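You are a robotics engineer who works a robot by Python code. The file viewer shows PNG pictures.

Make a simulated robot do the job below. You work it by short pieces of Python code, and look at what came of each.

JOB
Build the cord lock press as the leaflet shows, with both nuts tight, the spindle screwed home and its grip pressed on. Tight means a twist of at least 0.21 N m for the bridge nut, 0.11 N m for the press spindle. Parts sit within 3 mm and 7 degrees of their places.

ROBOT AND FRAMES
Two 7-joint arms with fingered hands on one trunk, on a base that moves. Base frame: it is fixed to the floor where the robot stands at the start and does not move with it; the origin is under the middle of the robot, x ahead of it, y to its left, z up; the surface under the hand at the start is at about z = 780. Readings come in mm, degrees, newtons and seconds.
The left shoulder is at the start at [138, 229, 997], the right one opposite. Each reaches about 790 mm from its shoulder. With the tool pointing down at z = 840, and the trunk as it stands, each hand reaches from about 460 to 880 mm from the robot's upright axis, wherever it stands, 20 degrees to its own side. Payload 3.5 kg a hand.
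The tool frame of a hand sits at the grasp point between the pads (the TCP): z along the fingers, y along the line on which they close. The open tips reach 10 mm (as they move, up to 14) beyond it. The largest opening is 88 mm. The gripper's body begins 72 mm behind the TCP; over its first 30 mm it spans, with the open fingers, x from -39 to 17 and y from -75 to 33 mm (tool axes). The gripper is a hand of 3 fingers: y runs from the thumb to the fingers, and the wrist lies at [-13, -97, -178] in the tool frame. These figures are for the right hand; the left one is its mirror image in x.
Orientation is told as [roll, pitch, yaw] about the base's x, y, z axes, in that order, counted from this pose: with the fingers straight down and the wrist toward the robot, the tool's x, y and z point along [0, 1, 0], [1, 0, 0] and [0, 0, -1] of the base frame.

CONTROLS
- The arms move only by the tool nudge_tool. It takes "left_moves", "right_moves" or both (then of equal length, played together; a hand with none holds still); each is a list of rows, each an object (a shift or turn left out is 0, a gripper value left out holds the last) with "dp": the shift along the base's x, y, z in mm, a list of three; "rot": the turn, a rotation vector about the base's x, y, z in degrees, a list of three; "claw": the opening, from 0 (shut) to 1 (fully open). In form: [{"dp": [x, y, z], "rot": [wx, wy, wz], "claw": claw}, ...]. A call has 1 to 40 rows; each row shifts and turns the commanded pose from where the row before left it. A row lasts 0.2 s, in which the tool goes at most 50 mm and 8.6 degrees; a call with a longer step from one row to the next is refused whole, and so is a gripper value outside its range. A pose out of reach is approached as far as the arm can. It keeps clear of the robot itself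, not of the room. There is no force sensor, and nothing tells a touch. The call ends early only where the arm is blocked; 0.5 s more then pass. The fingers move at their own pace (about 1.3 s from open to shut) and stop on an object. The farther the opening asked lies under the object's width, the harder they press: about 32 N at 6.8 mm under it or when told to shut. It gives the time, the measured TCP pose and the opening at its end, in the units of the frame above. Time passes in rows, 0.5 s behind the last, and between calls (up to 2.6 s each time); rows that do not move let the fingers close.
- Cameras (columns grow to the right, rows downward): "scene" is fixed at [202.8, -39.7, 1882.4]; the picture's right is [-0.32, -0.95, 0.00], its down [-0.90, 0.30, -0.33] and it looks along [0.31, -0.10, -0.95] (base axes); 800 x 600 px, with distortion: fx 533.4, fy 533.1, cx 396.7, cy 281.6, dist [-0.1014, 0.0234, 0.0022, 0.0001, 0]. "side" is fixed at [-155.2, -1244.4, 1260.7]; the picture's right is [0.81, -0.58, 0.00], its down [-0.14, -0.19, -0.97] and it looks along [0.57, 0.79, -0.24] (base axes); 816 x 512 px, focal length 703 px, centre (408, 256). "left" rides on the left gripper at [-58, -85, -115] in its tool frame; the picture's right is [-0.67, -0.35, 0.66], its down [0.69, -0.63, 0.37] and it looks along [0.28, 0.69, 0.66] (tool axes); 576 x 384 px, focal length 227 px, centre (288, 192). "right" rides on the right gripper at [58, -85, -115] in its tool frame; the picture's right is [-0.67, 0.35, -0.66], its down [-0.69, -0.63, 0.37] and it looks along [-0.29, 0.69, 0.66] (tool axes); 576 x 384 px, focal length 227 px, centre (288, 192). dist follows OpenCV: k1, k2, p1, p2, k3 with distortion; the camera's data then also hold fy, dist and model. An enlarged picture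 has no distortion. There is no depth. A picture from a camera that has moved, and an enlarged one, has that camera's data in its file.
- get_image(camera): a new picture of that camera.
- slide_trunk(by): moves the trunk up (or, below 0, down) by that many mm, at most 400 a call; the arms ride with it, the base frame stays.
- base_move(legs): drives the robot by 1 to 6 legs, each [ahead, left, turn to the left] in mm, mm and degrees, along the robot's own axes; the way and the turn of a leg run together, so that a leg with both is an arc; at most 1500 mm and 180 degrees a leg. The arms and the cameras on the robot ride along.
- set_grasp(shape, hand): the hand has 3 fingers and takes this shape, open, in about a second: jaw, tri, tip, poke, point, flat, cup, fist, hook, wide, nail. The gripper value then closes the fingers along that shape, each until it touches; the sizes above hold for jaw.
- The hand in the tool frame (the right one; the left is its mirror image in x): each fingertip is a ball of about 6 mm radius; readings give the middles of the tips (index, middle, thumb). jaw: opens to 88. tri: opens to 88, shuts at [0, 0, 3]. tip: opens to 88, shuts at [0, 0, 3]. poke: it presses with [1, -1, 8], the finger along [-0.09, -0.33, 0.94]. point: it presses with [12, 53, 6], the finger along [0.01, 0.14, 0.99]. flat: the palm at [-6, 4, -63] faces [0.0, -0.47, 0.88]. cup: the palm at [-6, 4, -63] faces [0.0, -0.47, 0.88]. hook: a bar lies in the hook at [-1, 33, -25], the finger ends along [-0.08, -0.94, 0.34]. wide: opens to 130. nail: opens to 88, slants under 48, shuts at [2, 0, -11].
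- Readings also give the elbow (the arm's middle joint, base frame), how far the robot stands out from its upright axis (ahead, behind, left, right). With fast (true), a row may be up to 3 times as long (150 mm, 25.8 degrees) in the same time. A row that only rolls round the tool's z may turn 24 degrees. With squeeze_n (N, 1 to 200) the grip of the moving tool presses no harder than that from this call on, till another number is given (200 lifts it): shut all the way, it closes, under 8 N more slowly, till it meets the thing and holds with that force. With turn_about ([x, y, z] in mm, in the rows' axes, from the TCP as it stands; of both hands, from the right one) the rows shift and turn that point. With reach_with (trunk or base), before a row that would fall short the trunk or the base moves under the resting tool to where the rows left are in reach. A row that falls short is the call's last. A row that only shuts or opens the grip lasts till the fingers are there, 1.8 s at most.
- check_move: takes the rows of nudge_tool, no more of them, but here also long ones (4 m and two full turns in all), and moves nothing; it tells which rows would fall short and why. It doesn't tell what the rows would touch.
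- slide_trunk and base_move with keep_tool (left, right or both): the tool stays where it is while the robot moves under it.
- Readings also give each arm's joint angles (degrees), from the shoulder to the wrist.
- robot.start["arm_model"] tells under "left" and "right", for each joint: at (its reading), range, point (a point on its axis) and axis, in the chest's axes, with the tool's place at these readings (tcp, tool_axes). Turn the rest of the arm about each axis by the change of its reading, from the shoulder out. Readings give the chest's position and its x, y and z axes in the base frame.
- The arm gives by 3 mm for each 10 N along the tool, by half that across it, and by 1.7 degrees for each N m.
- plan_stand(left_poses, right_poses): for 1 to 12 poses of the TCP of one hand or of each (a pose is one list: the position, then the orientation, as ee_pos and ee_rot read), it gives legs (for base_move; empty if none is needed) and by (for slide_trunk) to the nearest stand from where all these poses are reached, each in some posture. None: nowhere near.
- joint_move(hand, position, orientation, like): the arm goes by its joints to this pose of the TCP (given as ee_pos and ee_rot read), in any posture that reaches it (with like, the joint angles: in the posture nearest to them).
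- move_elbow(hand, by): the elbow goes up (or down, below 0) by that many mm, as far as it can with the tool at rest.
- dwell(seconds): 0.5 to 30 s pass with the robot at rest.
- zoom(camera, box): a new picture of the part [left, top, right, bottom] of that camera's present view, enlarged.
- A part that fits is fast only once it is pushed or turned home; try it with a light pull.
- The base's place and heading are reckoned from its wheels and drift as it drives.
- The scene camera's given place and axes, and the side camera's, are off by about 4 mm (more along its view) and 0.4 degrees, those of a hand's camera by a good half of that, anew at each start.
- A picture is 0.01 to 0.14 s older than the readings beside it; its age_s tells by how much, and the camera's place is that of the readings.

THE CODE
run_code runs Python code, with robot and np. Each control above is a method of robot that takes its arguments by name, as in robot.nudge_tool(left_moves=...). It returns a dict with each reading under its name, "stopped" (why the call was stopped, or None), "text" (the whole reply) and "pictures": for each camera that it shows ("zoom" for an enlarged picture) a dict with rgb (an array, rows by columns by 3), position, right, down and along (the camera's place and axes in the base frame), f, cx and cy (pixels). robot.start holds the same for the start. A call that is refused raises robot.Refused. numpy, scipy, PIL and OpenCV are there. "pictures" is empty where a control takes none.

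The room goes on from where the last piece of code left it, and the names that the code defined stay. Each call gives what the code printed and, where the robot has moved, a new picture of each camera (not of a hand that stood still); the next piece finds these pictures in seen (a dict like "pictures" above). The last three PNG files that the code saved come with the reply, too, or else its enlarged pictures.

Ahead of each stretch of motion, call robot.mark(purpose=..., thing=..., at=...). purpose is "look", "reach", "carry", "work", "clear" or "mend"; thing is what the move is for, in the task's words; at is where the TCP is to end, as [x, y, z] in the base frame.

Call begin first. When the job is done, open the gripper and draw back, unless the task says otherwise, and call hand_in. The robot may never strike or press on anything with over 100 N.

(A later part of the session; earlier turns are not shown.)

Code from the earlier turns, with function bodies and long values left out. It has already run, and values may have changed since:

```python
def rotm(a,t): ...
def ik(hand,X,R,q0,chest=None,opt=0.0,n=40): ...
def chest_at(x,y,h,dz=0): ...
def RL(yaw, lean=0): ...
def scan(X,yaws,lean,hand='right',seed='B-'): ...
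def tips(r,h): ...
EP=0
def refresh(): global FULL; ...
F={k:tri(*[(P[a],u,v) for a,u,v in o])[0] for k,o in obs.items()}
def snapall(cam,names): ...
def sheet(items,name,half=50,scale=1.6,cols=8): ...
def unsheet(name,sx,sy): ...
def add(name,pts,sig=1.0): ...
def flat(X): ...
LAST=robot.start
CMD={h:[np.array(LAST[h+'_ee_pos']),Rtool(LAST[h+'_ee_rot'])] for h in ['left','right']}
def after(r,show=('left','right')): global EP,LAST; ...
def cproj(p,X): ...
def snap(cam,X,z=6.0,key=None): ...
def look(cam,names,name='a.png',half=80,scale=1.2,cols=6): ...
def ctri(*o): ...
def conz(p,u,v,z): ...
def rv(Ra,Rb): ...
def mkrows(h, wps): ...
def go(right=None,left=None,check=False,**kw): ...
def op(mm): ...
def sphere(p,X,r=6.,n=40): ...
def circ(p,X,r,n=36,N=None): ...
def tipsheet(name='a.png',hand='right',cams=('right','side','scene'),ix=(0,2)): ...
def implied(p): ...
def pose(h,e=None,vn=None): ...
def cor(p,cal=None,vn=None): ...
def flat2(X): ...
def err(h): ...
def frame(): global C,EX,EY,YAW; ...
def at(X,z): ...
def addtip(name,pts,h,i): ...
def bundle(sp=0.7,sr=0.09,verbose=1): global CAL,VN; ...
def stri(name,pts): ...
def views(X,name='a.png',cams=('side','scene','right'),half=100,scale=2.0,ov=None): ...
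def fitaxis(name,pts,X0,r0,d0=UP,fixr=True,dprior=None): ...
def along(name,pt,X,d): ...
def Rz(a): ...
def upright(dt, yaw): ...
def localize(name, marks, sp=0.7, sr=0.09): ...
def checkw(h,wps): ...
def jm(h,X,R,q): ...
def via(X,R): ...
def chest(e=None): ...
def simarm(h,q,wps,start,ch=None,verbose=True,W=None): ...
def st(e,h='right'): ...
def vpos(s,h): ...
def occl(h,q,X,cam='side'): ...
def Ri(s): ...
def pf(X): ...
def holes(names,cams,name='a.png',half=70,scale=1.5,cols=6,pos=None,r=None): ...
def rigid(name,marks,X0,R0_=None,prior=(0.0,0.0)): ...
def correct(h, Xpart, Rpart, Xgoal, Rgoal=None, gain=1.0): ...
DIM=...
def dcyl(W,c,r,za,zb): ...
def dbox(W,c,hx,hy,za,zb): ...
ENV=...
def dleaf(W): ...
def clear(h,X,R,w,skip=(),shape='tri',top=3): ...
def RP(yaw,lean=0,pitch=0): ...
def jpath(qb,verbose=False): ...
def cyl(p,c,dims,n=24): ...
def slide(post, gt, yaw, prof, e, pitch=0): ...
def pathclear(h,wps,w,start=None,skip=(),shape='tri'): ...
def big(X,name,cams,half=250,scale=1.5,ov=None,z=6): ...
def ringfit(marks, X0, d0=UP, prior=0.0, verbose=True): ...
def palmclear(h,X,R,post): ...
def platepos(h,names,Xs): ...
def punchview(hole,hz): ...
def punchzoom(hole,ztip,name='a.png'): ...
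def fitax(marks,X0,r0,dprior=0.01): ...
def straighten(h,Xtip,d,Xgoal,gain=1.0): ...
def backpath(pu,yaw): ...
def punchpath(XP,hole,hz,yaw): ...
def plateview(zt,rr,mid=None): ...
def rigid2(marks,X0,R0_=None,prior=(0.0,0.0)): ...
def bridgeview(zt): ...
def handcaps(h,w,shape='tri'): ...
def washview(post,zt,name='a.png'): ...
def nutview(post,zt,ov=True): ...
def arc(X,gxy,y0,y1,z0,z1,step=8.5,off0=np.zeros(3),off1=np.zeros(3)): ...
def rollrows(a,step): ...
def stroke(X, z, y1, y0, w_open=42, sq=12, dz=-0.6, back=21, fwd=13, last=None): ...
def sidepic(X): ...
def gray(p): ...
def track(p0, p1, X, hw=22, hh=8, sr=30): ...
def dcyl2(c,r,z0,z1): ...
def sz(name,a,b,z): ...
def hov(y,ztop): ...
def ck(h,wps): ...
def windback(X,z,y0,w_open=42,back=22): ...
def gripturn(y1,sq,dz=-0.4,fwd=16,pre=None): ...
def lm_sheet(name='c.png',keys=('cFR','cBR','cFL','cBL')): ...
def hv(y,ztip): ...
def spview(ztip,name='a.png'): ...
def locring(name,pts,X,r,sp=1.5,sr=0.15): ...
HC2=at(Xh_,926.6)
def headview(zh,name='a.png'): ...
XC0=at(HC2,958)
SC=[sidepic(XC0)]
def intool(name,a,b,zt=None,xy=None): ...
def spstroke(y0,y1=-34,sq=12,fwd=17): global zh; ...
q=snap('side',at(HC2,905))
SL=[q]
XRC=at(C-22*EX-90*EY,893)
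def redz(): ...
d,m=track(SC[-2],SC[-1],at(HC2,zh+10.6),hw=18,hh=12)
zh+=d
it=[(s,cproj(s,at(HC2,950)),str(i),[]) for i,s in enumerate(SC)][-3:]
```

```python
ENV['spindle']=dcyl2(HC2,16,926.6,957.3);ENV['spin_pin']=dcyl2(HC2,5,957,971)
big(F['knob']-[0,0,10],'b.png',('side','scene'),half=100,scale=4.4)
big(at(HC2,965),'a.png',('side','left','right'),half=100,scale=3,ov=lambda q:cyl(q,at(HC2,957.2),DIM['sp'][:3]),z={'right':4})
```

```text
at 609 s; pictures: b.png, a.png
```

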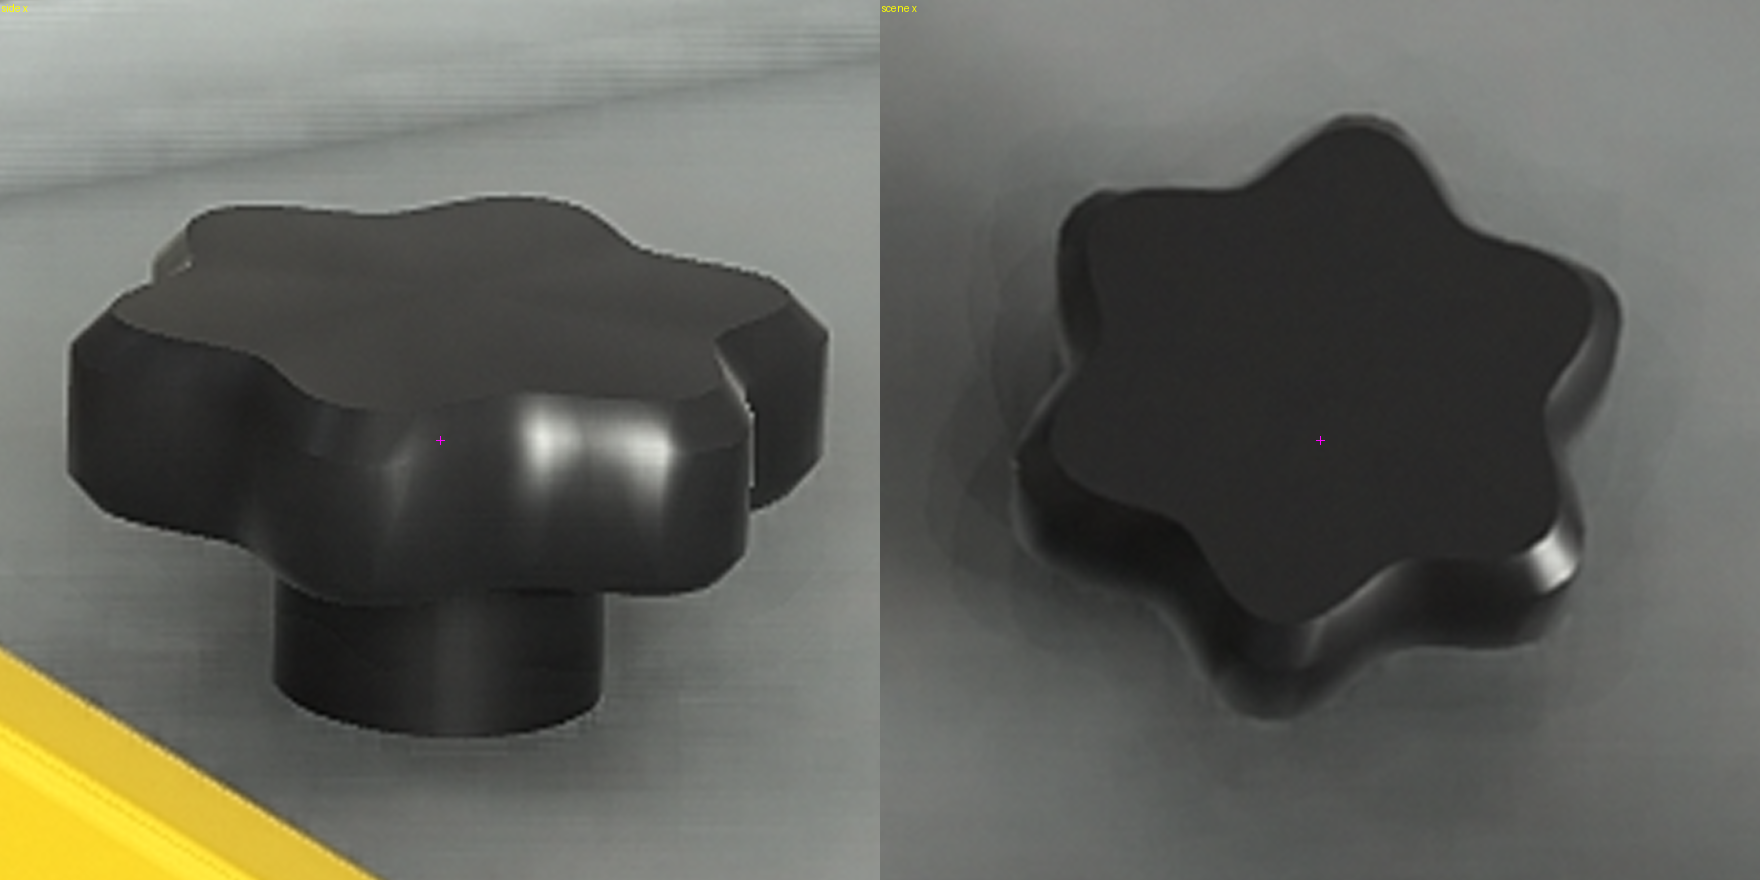

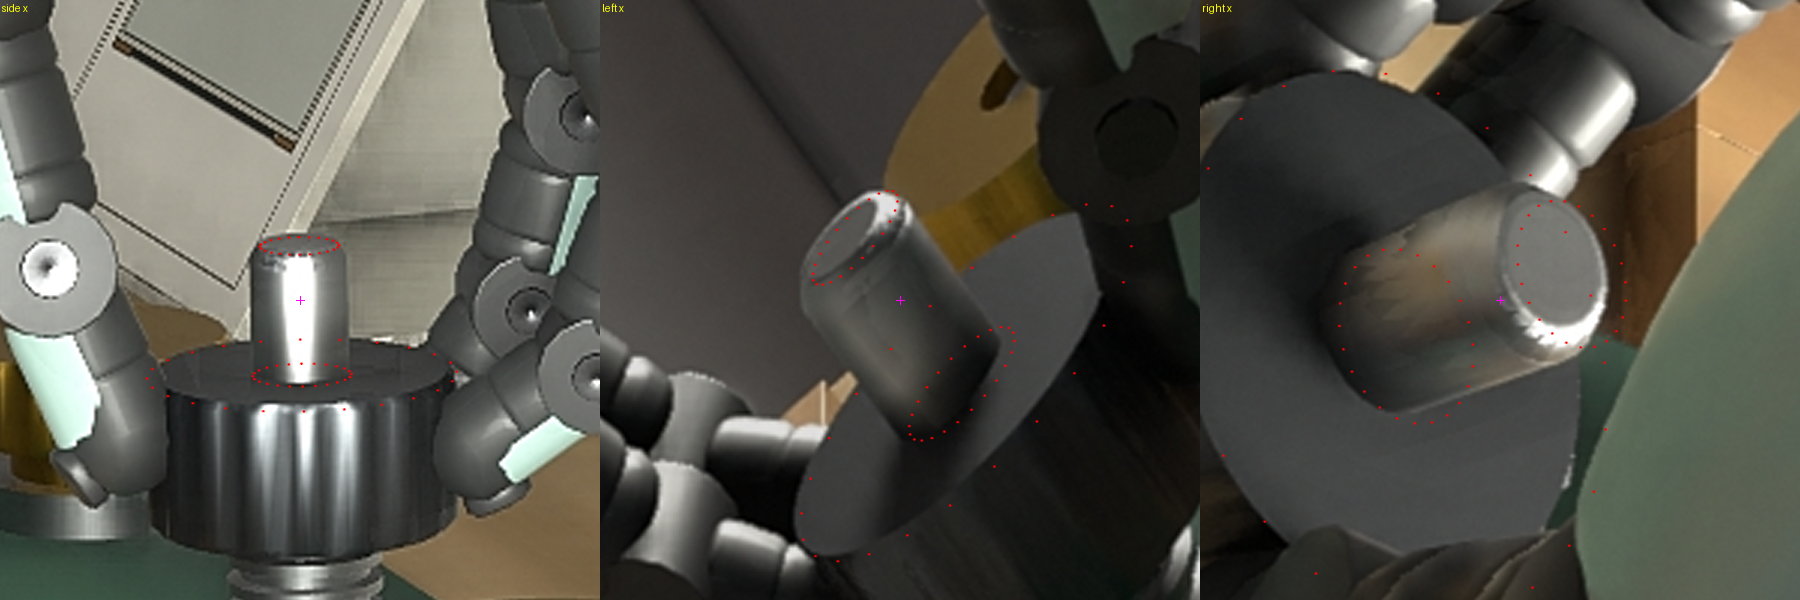

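```python
lob=[(1362,127),(1588,290),(1545,538),(1285,622),(1052,447),(1100,205)]
Xk,res=stri('b.png',[(452,302),(1322,372)]);print(Xk,res)
Lb=np.array([sz('b.png',a,b,Xk[2]) for a,b in lob]);cK=Lb.mean(0);print(cK,np.linalg.norm(Lb-cK,axis=1).round(1))
an=np.degrees(np.arctan2((Lb-cK)[:,1],(Lb-cK)[:,0]));print(an.round(1),(an%60).round(1))
q0=cor(unsheet('b.png',440,440)[0]);s=((Xk-q0['position'])@q0['along'])/q0['f']/4.4;cs=np.sqrt(1-((Xk-q0['position'])/np.linalg.norm(Xk-q0['position']))[2]**2)
print('hub dia',(604-274)*s,'star',(828-70)*s,'height',(680-302)*s/cs,'side wall from',(343-310)*s/cs,'to',(472-310)*s/cs,'bottom',(512-310)*s/cs)
for a,b in [(1245,192),(1460,225),(1547,408),(1385,565),(1187,525),(1100,345)]: print(np.linalg.norm(sz('b.png',a,b,Xk[2])-cK).round(1),end=' ')
```

```text
[ 743.71  -326.97   813.759] [0.11, 0.11]
[ 743.949 -327.081  813.759] [24.5 24.8 25.  24.9 24.9 25.1]
[ -28.5  -89.9 -149.6  152.4   89.    30.5] [31.5 30.1 30.4 32.4 29.  30.5]
hub dia 23.81856284176598 star 54.71051707290489 height 28.87797376936514 side wall from 2.521092948119179 to 12.376274472585061 bottom 15.43214471272952
18.8 19.1 19.8 19.7 19.4 19.5
at 609 s; pictures: none, as the robot has not moved
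```

```python
F['knob']=np.array([743.8,-327.0,813.8]);XK=F['knob'];RK=RL(0.6);GK=np.array([0.2,-1.2,-4.6]);PK=XK-RK@GK
p,R=CMD['right']
wK=[(at(p,988),R,op(48),18),((570,-210,995),RL(-24),op(66),45),(PK+[-22,14,62],RK,None,48),(PK+[0,0,34],RK,None,20),(PK+[0,0,22],RK,None,12)]
pathclear('right',wK,48);pathclear('right',[(PK,RK)],66,start=(PK+[0,0,22],RK),skip=('knob',))
o=simarm('right',LAST['right_joint angles'],wK+[(PK,RK)],st(EP,'right'))
RF=RL(-41.3);PF=at(HC2,971+2.5+29)-RF@GK
w2=[(PK+[0,0,30],RK),((660,-270,960),RL(-12)),((540,-190,1020),RL(-34)),(PF+[0,0,12],RF),(PF,RF),(PF-[0,0,25],RF)]
o=simarm('right',o[-1][0],w2,(PK,RK));print([occl('right',a[0],at(HC2,975)) for a in o])
print(ck('right',wK+[(PK,RK)]+w2)[:300])
```

```text
[ 480. -156.  988.] (7.0, 'spindle', np.float64(0.2))
   [ 570. -210.  995.] (9.4, 'spin_pin', np.float64(0.29))
   [ 723. -313.  871.] (47.9, 'knob', np.float64(1.0))
   [ 745. -327.  843.] (21.7, 'knob', np.float64(1.0))
   [ 745. -327.  831.] (11.5, 'knob', np.float64(1.0))
   [ 745. -327.  809.] (13.6, 'trayF', np.float64(1.0))
[ 480. -156.  988.] [ 155.   71.  -95.  125.  140. -123.  155.] e0 m15 [ 315. -388. 1180.] 1175
[ 570. -210.  995.] [ 139.   78.  -85.  111.  123. -116.  123.] e0 m31 [ 327. -424. 1128.] 1128
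[ 723. -313.  871.] [107.  75. -74.  80. 101. -72.  53.] e0 m63 [ 360. -440. 1030.] 1030
[ 745. -327.  843.] [104.  71. -74.  72. 100. -68.  47.] e0 m64 [ 372. -431. 1014.] 1014
[ 745. -327.  831.] [103.  71. -74.  72.  98. -66.  47.] e0 m66 [ 372. -432. 1009.] 1009
[ 745. -327.  809.] [101.  71. -75.  73.  96. -63.  47.] e0 m68 [ 372. -433. 1001.] 1001
[ 745. -327.  839.] [103.  71. -74.  72.  99. -67.  47.] e0 m65 [ 372. -431. 1013.] 1007
[ 660. -270.  960.] [122.  78. -78.  95. 107. -95.  86.] e0 m48 [ 341. -439. 1081.] 1020
[ 540. -190. 1020.] [ 150.   73.  -92.  111.  136. -126.  142.] e0 m20 [ 322. -400. 1163.] 1087
[ 481. -157. 1010.] [ 160.   68.  -99.  120.  147. -127.  161.] e0 m10 [ 307. -375. 1197.] 1171
[ 481. -157.  998.] [ 159.   68.  -99.  121.  146. -126.  162.] e0 m10 [ 311. -376. 1193.] 1193
[ 481. -157.  973.] [ 156.   68.  -99.  124.  142. -124.  164.] e0 m8 [ 320. -377. 1185.] 1185
[np.float64(33.0), np.float64(27.0), np.float64(107.0), np.float64(143.0), np.float64(139.0), np.float64(131.0)]
every row is in reach
at 609 s; pictures: scene, side
```

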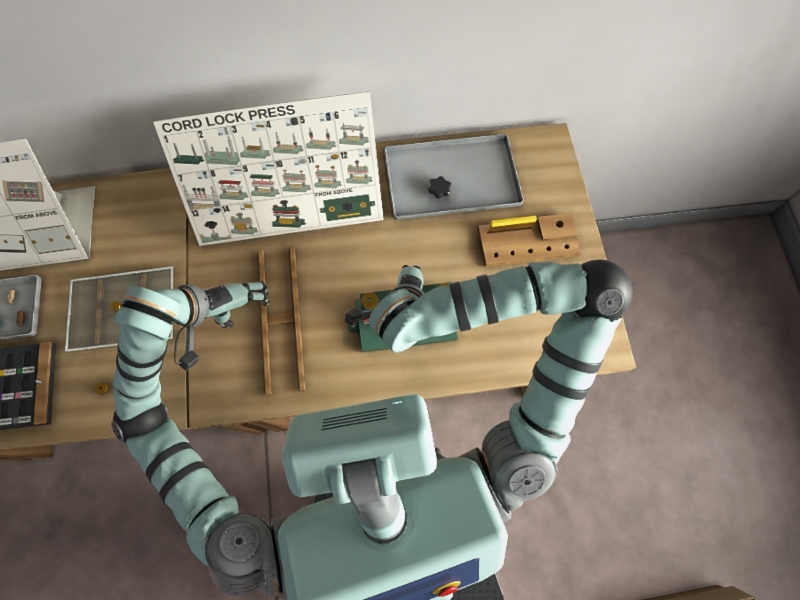

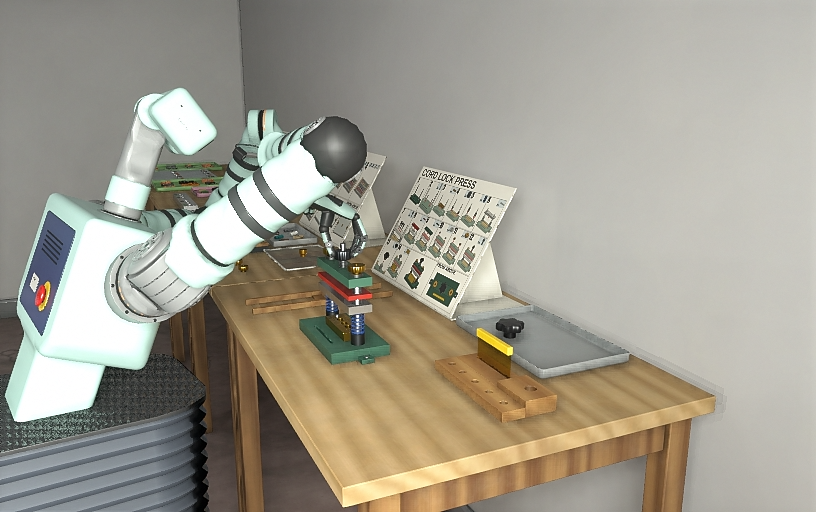

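```python
robot.mark(purpose='clear',thing='press spindle',at=[479.8,-156,990])
wK[0]=(at(p,990),R,op(48),19)
r=robot.nudge_tool(right_moves=[{'claw':op(48)}]+mkrows('right',wK[:1])[0]);CMD['right']=[at(p,990),R];after(r,['right'])
robot.mark(purpose='reach',thing='grip',at=[float(a) for a in PK])
r=go(right=wK[1:])
def star(q,X,yaw,z=0,r0=22.2,a=2.7):
    t=np.radians(np.arange(0,360,6.));rr=r0-a*np.cos(6*(t-np.radians(yaw)))
    return cproj(q,X+np.c_[rr*np.cos(t),rr*np.sin(t),0*t+z])
big(XK,'a.png',('right','side'),half=170,scale=2.4,ov=lambda q:[star(q,XK,0.6),circ(q,XK-[0,0,29],12)],z={'right':3})
```

```text
EP 187 t 611.6 stopped None
right [ 477.5 -157.5  990.1] [  0.2   0.3 -34.4] err [-2.3  -1.47  0.1 ] [ 0.33  0.14 -0.4 ] w 48.2 
   tips [[6.9, 30.0, 2.7], [-6.1, 30.5, 2.4], [-0.6, -31.0, 1.7]] q [156.0, 70.7, -95.9, 124.4, 140.5, -122.5, 155.4]
EP 188 t 614.7 stopped None
right [ 742.6 -327.7  831.8] [0.1 0.1 0.3] err [-2.4  -0.51  0.6 ] [ 0.1  0.1 -0.3] w 64.6 
   tips [[6.8, 38.9, 2.6], [-6.6, 38.9, 2.8], [-0.1, -40.0, 2.4]] q [102.4, 71.2, -73.8, 72.9, 97.8, -67.0, 48.2]
at 615 s; pictures: scene, right, side, a.png
```

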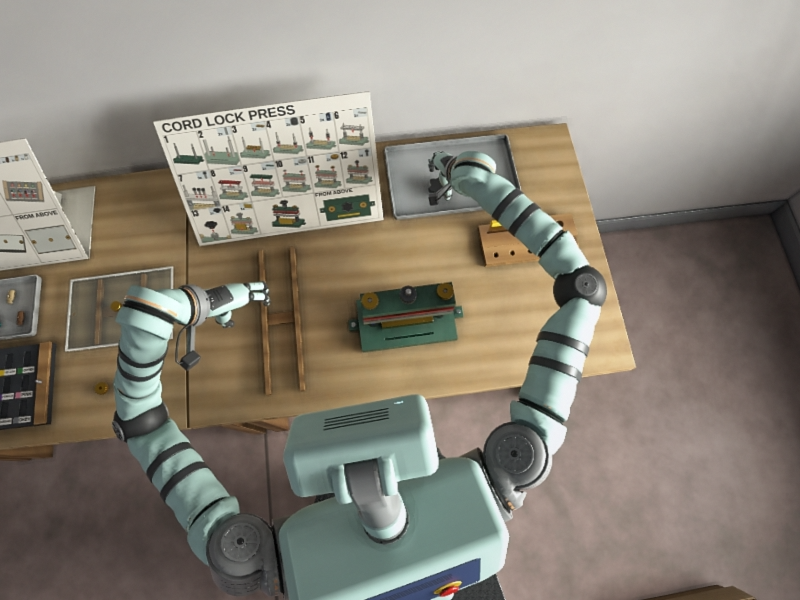

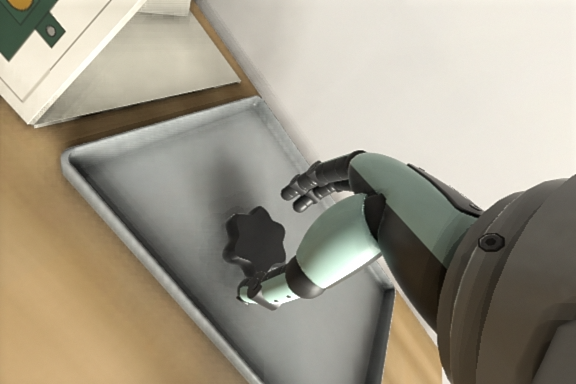

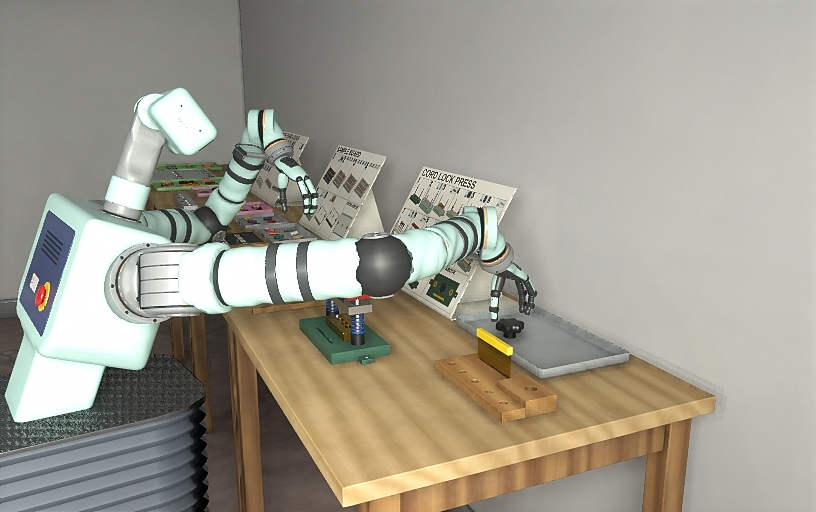

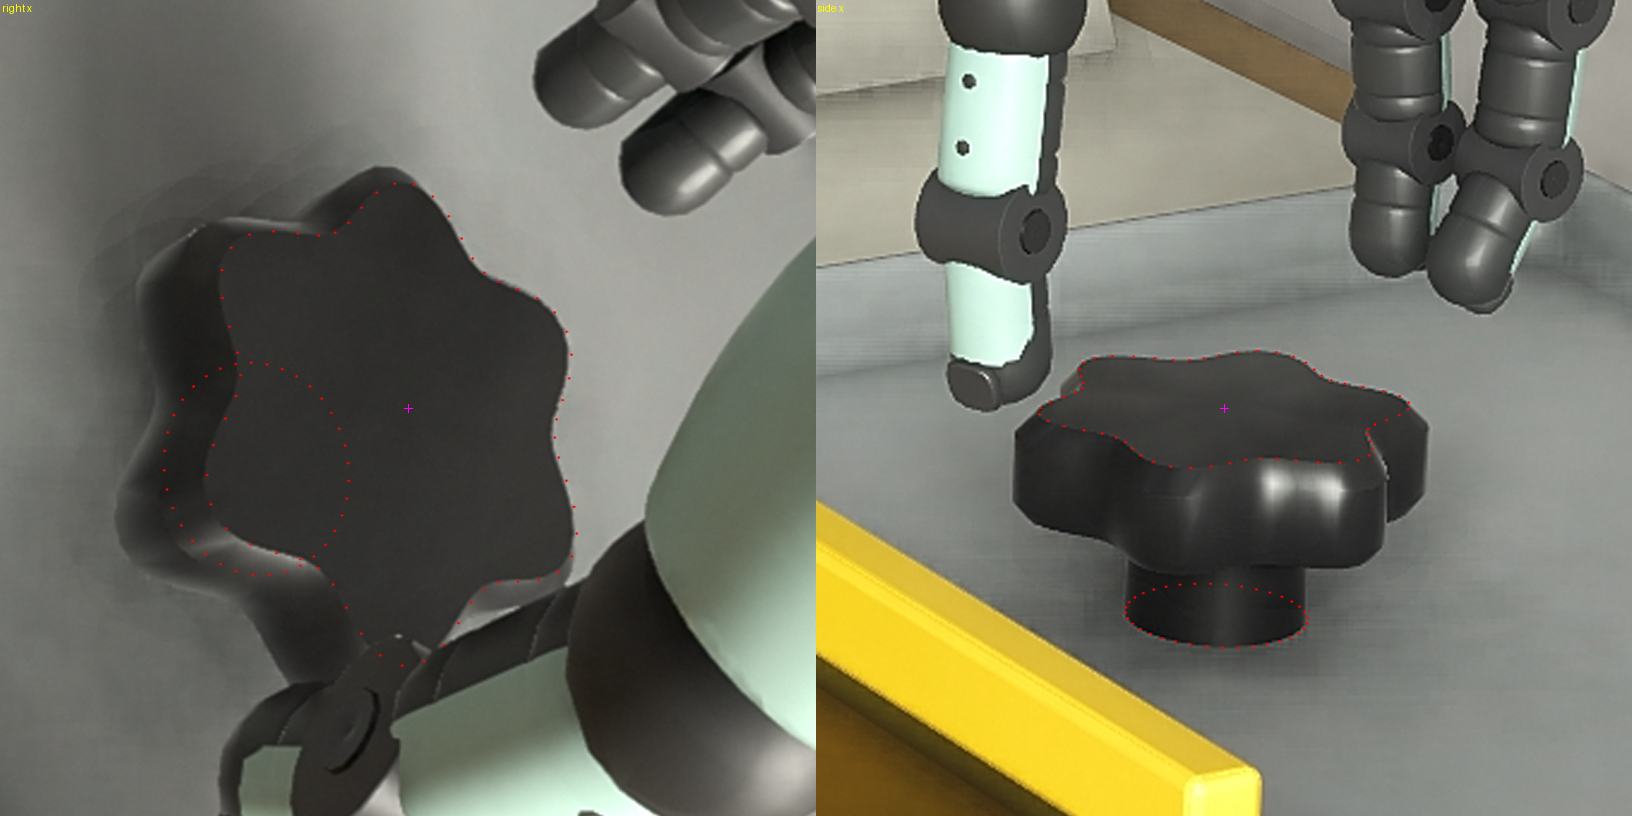

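```python
big(at(HC2,971),'c.png',('scene',),half=80,scale=5,ov=lambda q:cyl(q,at(HC2,957.6),DIM['sp'][:3]))
CMD['right'][0]=CMD['right'][0]+[-2.2,-0.5,0.5]
r=go(right=[(PK+[0,0,8],RK,None,8),(PK,RK,None,4.2),(PK,RK,None,4),(PK,RK,0.0,4)],squeeze_n=25)
big(XK,'a.png',('right','side'),half=170,scale=2.4,ov=lambda q:[star(q,XK,0.6),circ(q,XK-[0,0,29],12)],z={'right':3})
```

```text
EP 189 t 617.4 stopped None
right [ 745.3 -326.5  809.8] [0.1 0.1 0.3] err [0.3  0.69 0.6 ] [ 0.1  0.1 -0.3] w 41.9 
   tips [[7.2, 28.6, 3.2], [-7.6, 29.6, 2.2], [0.0, -28.0, 2.7]] q [101.4, 70.3, -76.0, 72.4, 96.1, -63.4, 48.1]
at 617 s; pictures: scene, right, side, c.png, a.png
```

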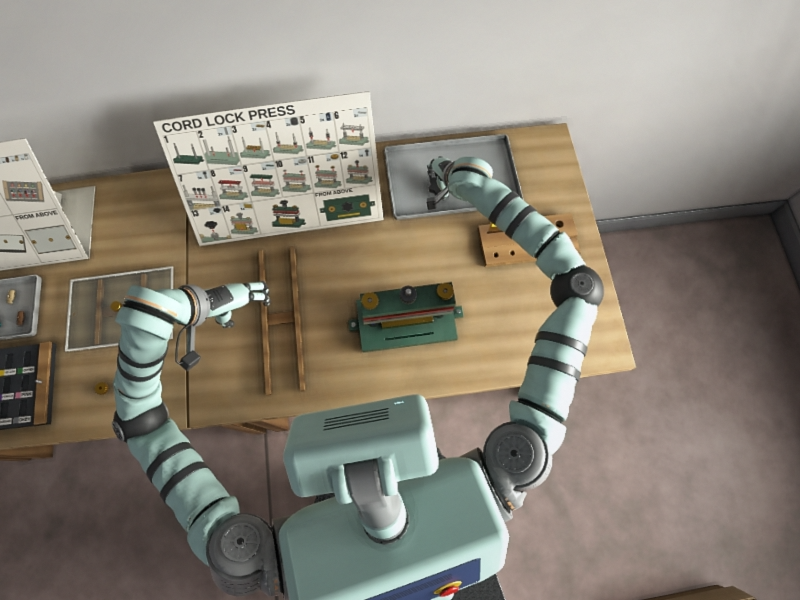

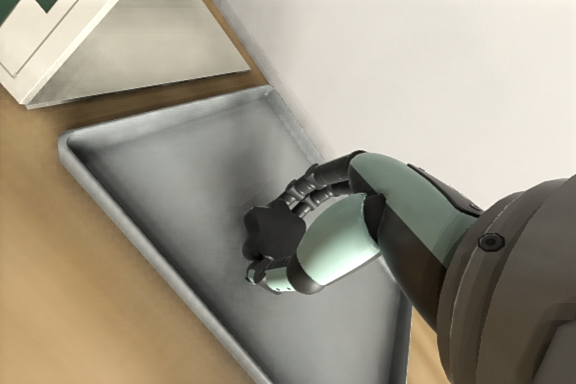

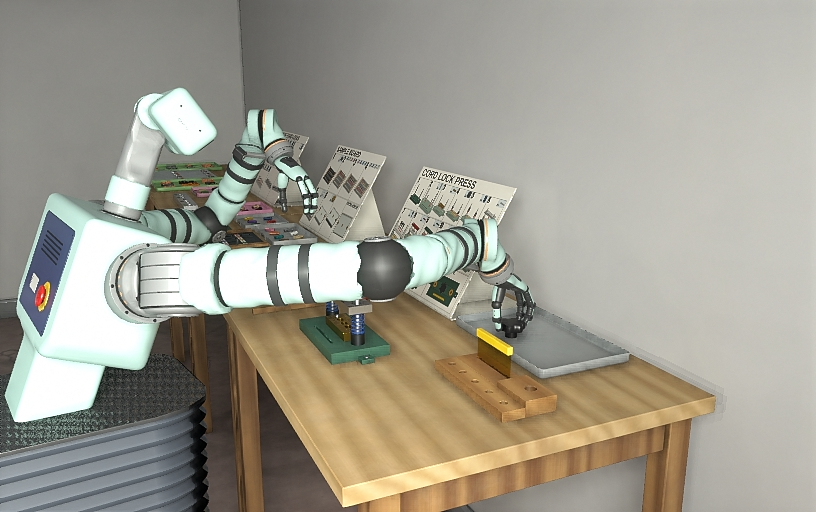

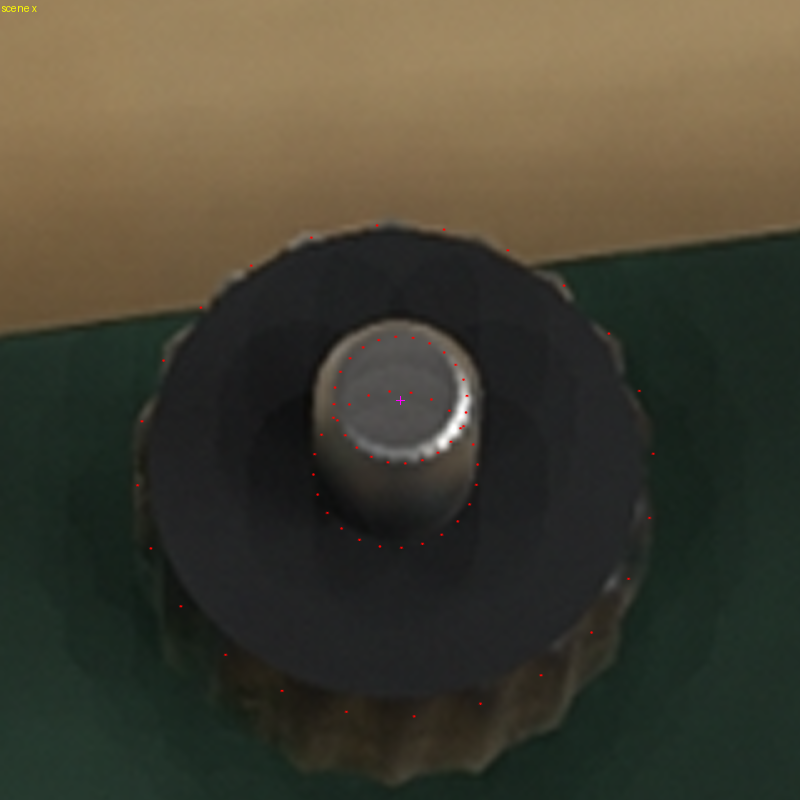

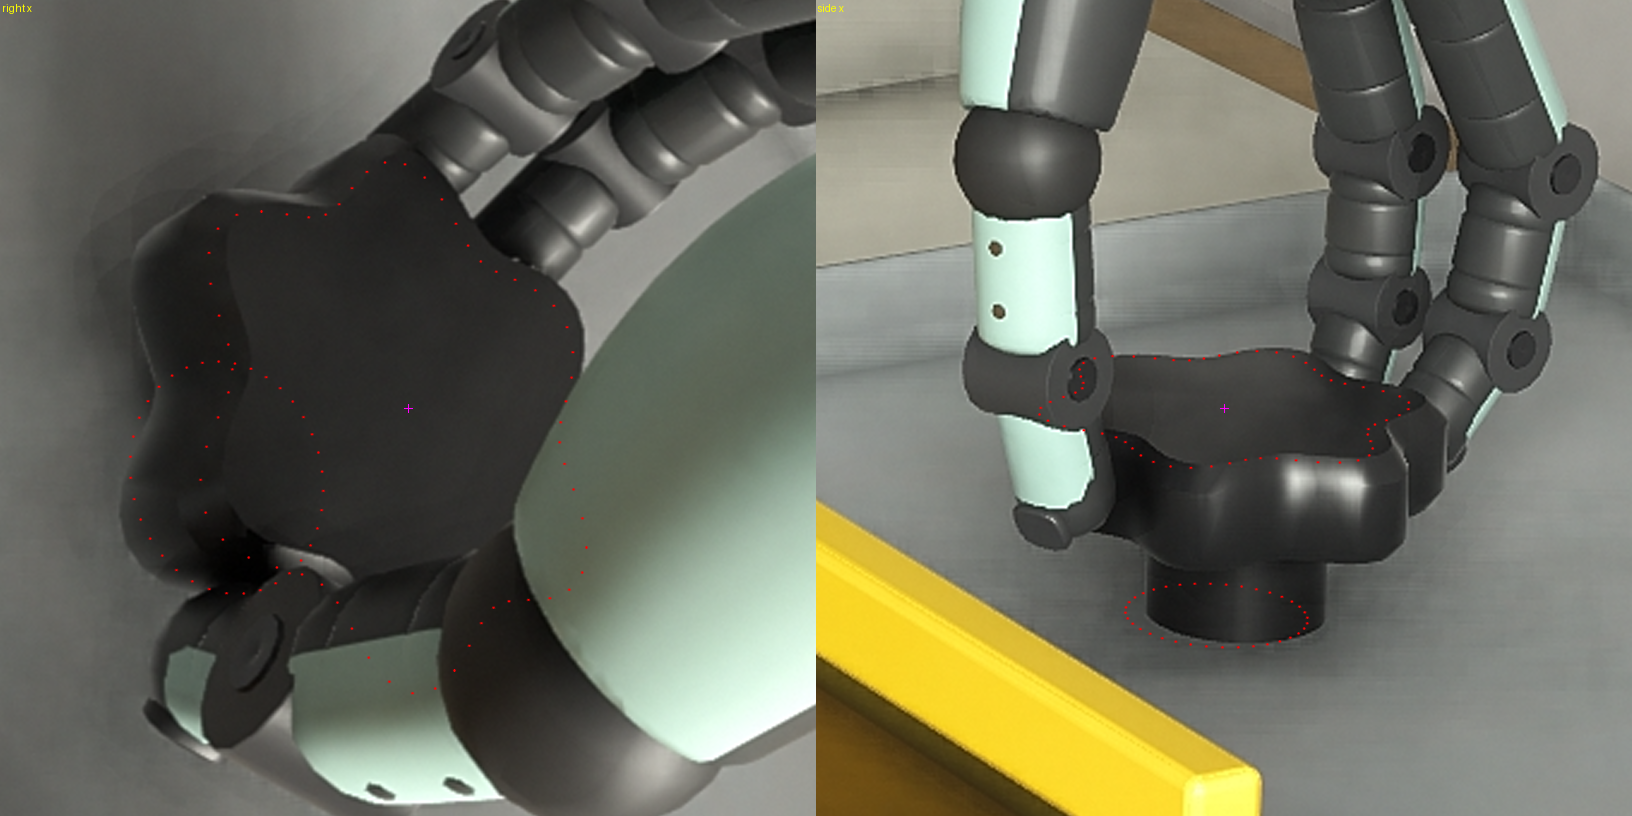

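```python
PIN=sz('c.png',396,391,971.0);print(PIN)
del ENV['knob']
GK=np.array([0.0,1.2,-4.2]);PF=at(PIN,971+2.7+29)-RF@GK
w2=[(PK+[0,0,6],RK,None,6),(PK+[-3,2,40],RK,None,18),((660,-270,965),RL(-12),None,48),((540,-190,1020),RL(-34),None,44),(PF+[0,0,12],RF,None,26),(PF,RF,None,6.1),(PF,RF,None,6)]
robot.mark(purpose='carry',thing='grip',at=[float(a) for a in PF-[0,0,16]])
r=go(right=w2)
def knobview(zt,name='a.png'):
    X=at(PIN,zt);it=[]
    for c,z in (('right',3),('left',5),('side',6),('scene',6)):
        q=snap(c,X-[0,0,22],z=z)
        if q is None: continue
        it.append((q,cproj(q,X-[0,0,22]),c,[star(q,X,-41.3),circ(q,X-[0,0,29],12),circ(q,PIN,3.8),circ(q,at(PIN,957.6),15.2)]))
    sheet(it,name,half=160,scale=2.8,cols=2)
knobview(1002.7)
```

```text
[ 480.47  -155.984  971.   ]
EP 190 t 621.2 stopped None
right [ 479.8 -153.   999.4] [ -0.2   0.2 -41.5] err [0.23 2.19 0.9 ] [-0.02  0.28 -0.2 ] w 40.4 
   tips [[8.1, 29.2, 3.2], [-7.6, 29.6, 2.2], [-0.7, -27.6, 2.7]] q [158.1, 67.1, -99.6, 120.6, 144.5, -124.9, 161.7]
at 621 s; pictures: scene, right, side, a.png
```

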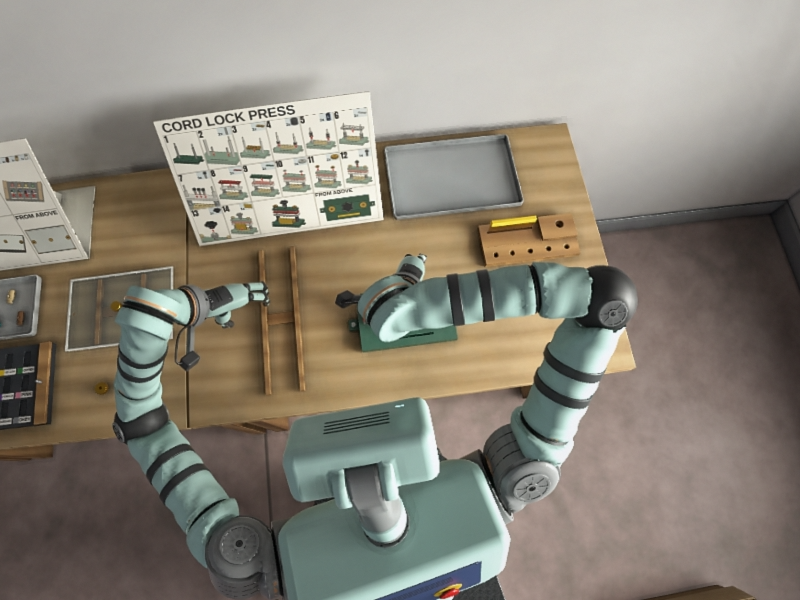

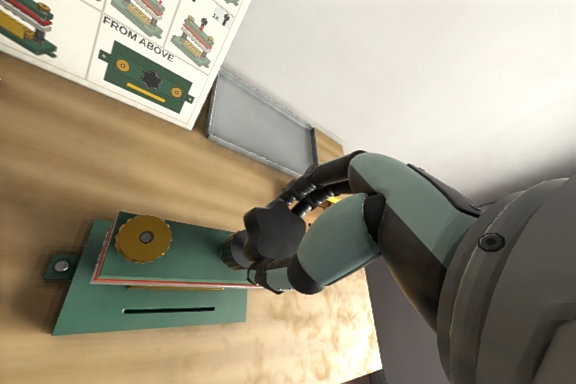

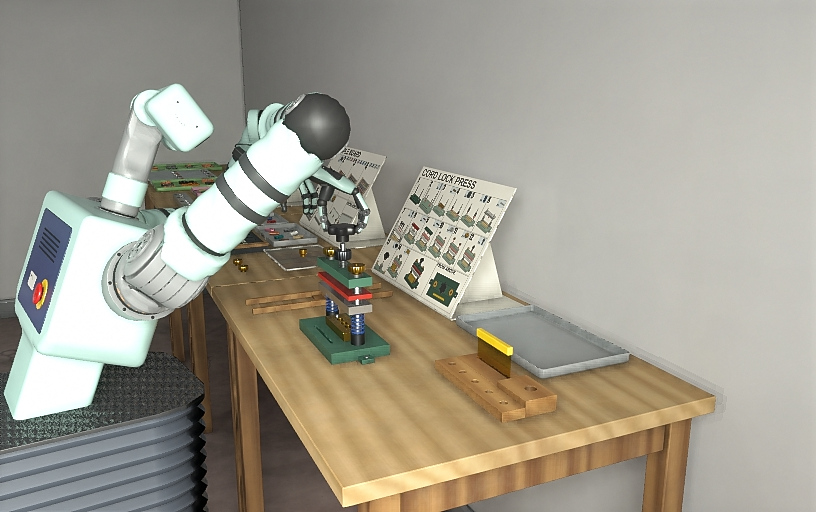

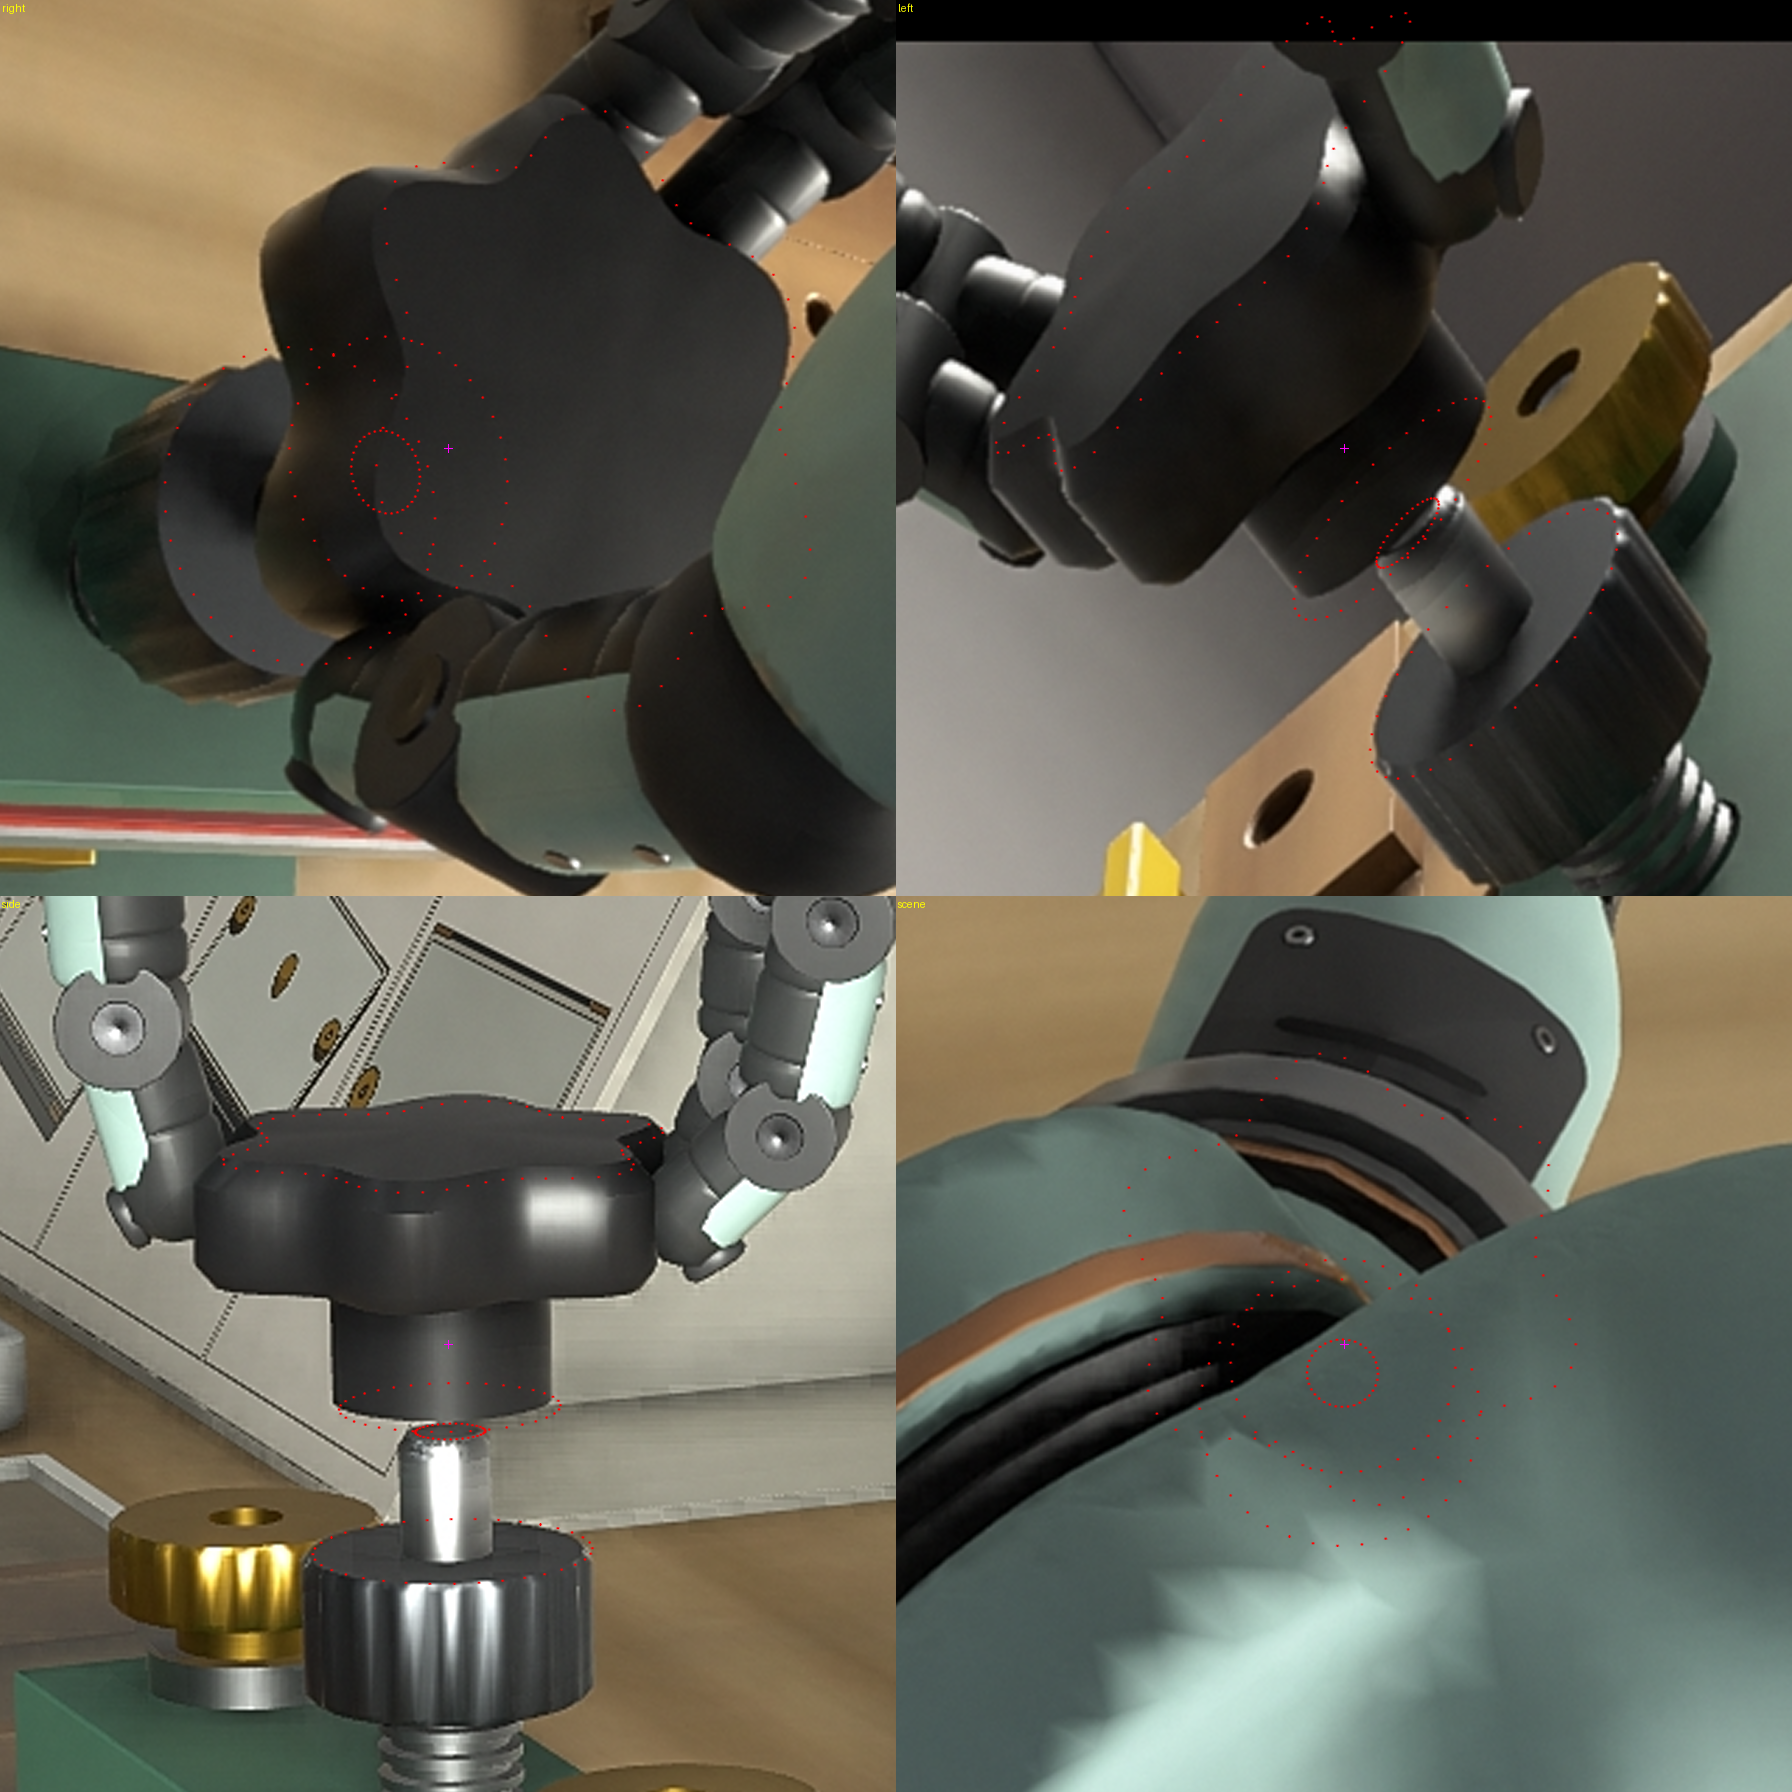

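```python
Xp,dp=fitax([('a.png',399,1460),('a.png',401,1550),('a.png',491,1460),('a.png',493,1550),('a.png',1382,577),('a.png',1450,660),('a.png',1468,503),('a.png',1527,592)],PIN,5.0,dprior=100)
Xu,du=fitax([('a.png',331,1305),('a.png',334,1395),('a.png',549,1305),('a.png',552,1395),('a.png',1244,522),('a.png',1296,585),('a.png',1437,318),('a.png',1481,386)],at(PIN,974.5),12.0,dprior=10)
print(Xu-Xp)
```

```text
axis off [-0.84 -0.3   0.  ] d [-0.  0.  1.] tilt 0.0 r 4.87 res [ 0.12  0.12  0.11  0.13  0.07 -0.31  0.07 -0.32]
axis off [-0.94 -0.29  0.  ] d [-0.005  0.004  1.   ] tilt 0.4 r 11.71 res [ 0.1   0.07  0.04  0.11  0.04 -0.2   0.01 -0.2 ]
[-0.099  0.006  3.5  ]
at 621 s; pictures: none, as the robot has not moved
```

```python
p,R=CMD['right'];zk0=p[2];XK0=at(PIN,980);SK=[sidepic(XK0)]
robot.mark(purpose='work',thing='grip',at=[float(a) for a in p-[0,0,18]])
r=go(right=[(p+[0.1,0,-18],R,None,2.0),(p+[0.1,0,-18],R,None,2)])
SK.append(sidepic(XK0));print(track(SK[0],SK[-1],at(PIN,995),hw=40,hh=16,sr=70))
it=[(s,cproj(s,XK0),str(i),[]) for i,s in enumerate(SK)][-2:]
sheet(it,'a.png',half=150,scale=2.8,cols=3)
```

```text
EP 191 t 623.4 stopped None
right [ 480.4 -154.9  982.9] [ -0.2   0.2 -41.5] err [0.73 0.29 2.4 ] [-0.02  0.28 -0.2 ] w 40.3 
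   tips [[8.1, 29.2, 3.2], [-7.6, 29.6, 2.2], [-0.7, -27.6, 2.7]] q [156.1, 67.2, -99.8, 122.9, 141.7, -122.9, 162.8]
(np.float64(-17.438735834959747), 0.9937629103660583)
at 623 s; pictures: scene, right, side, a.png
```

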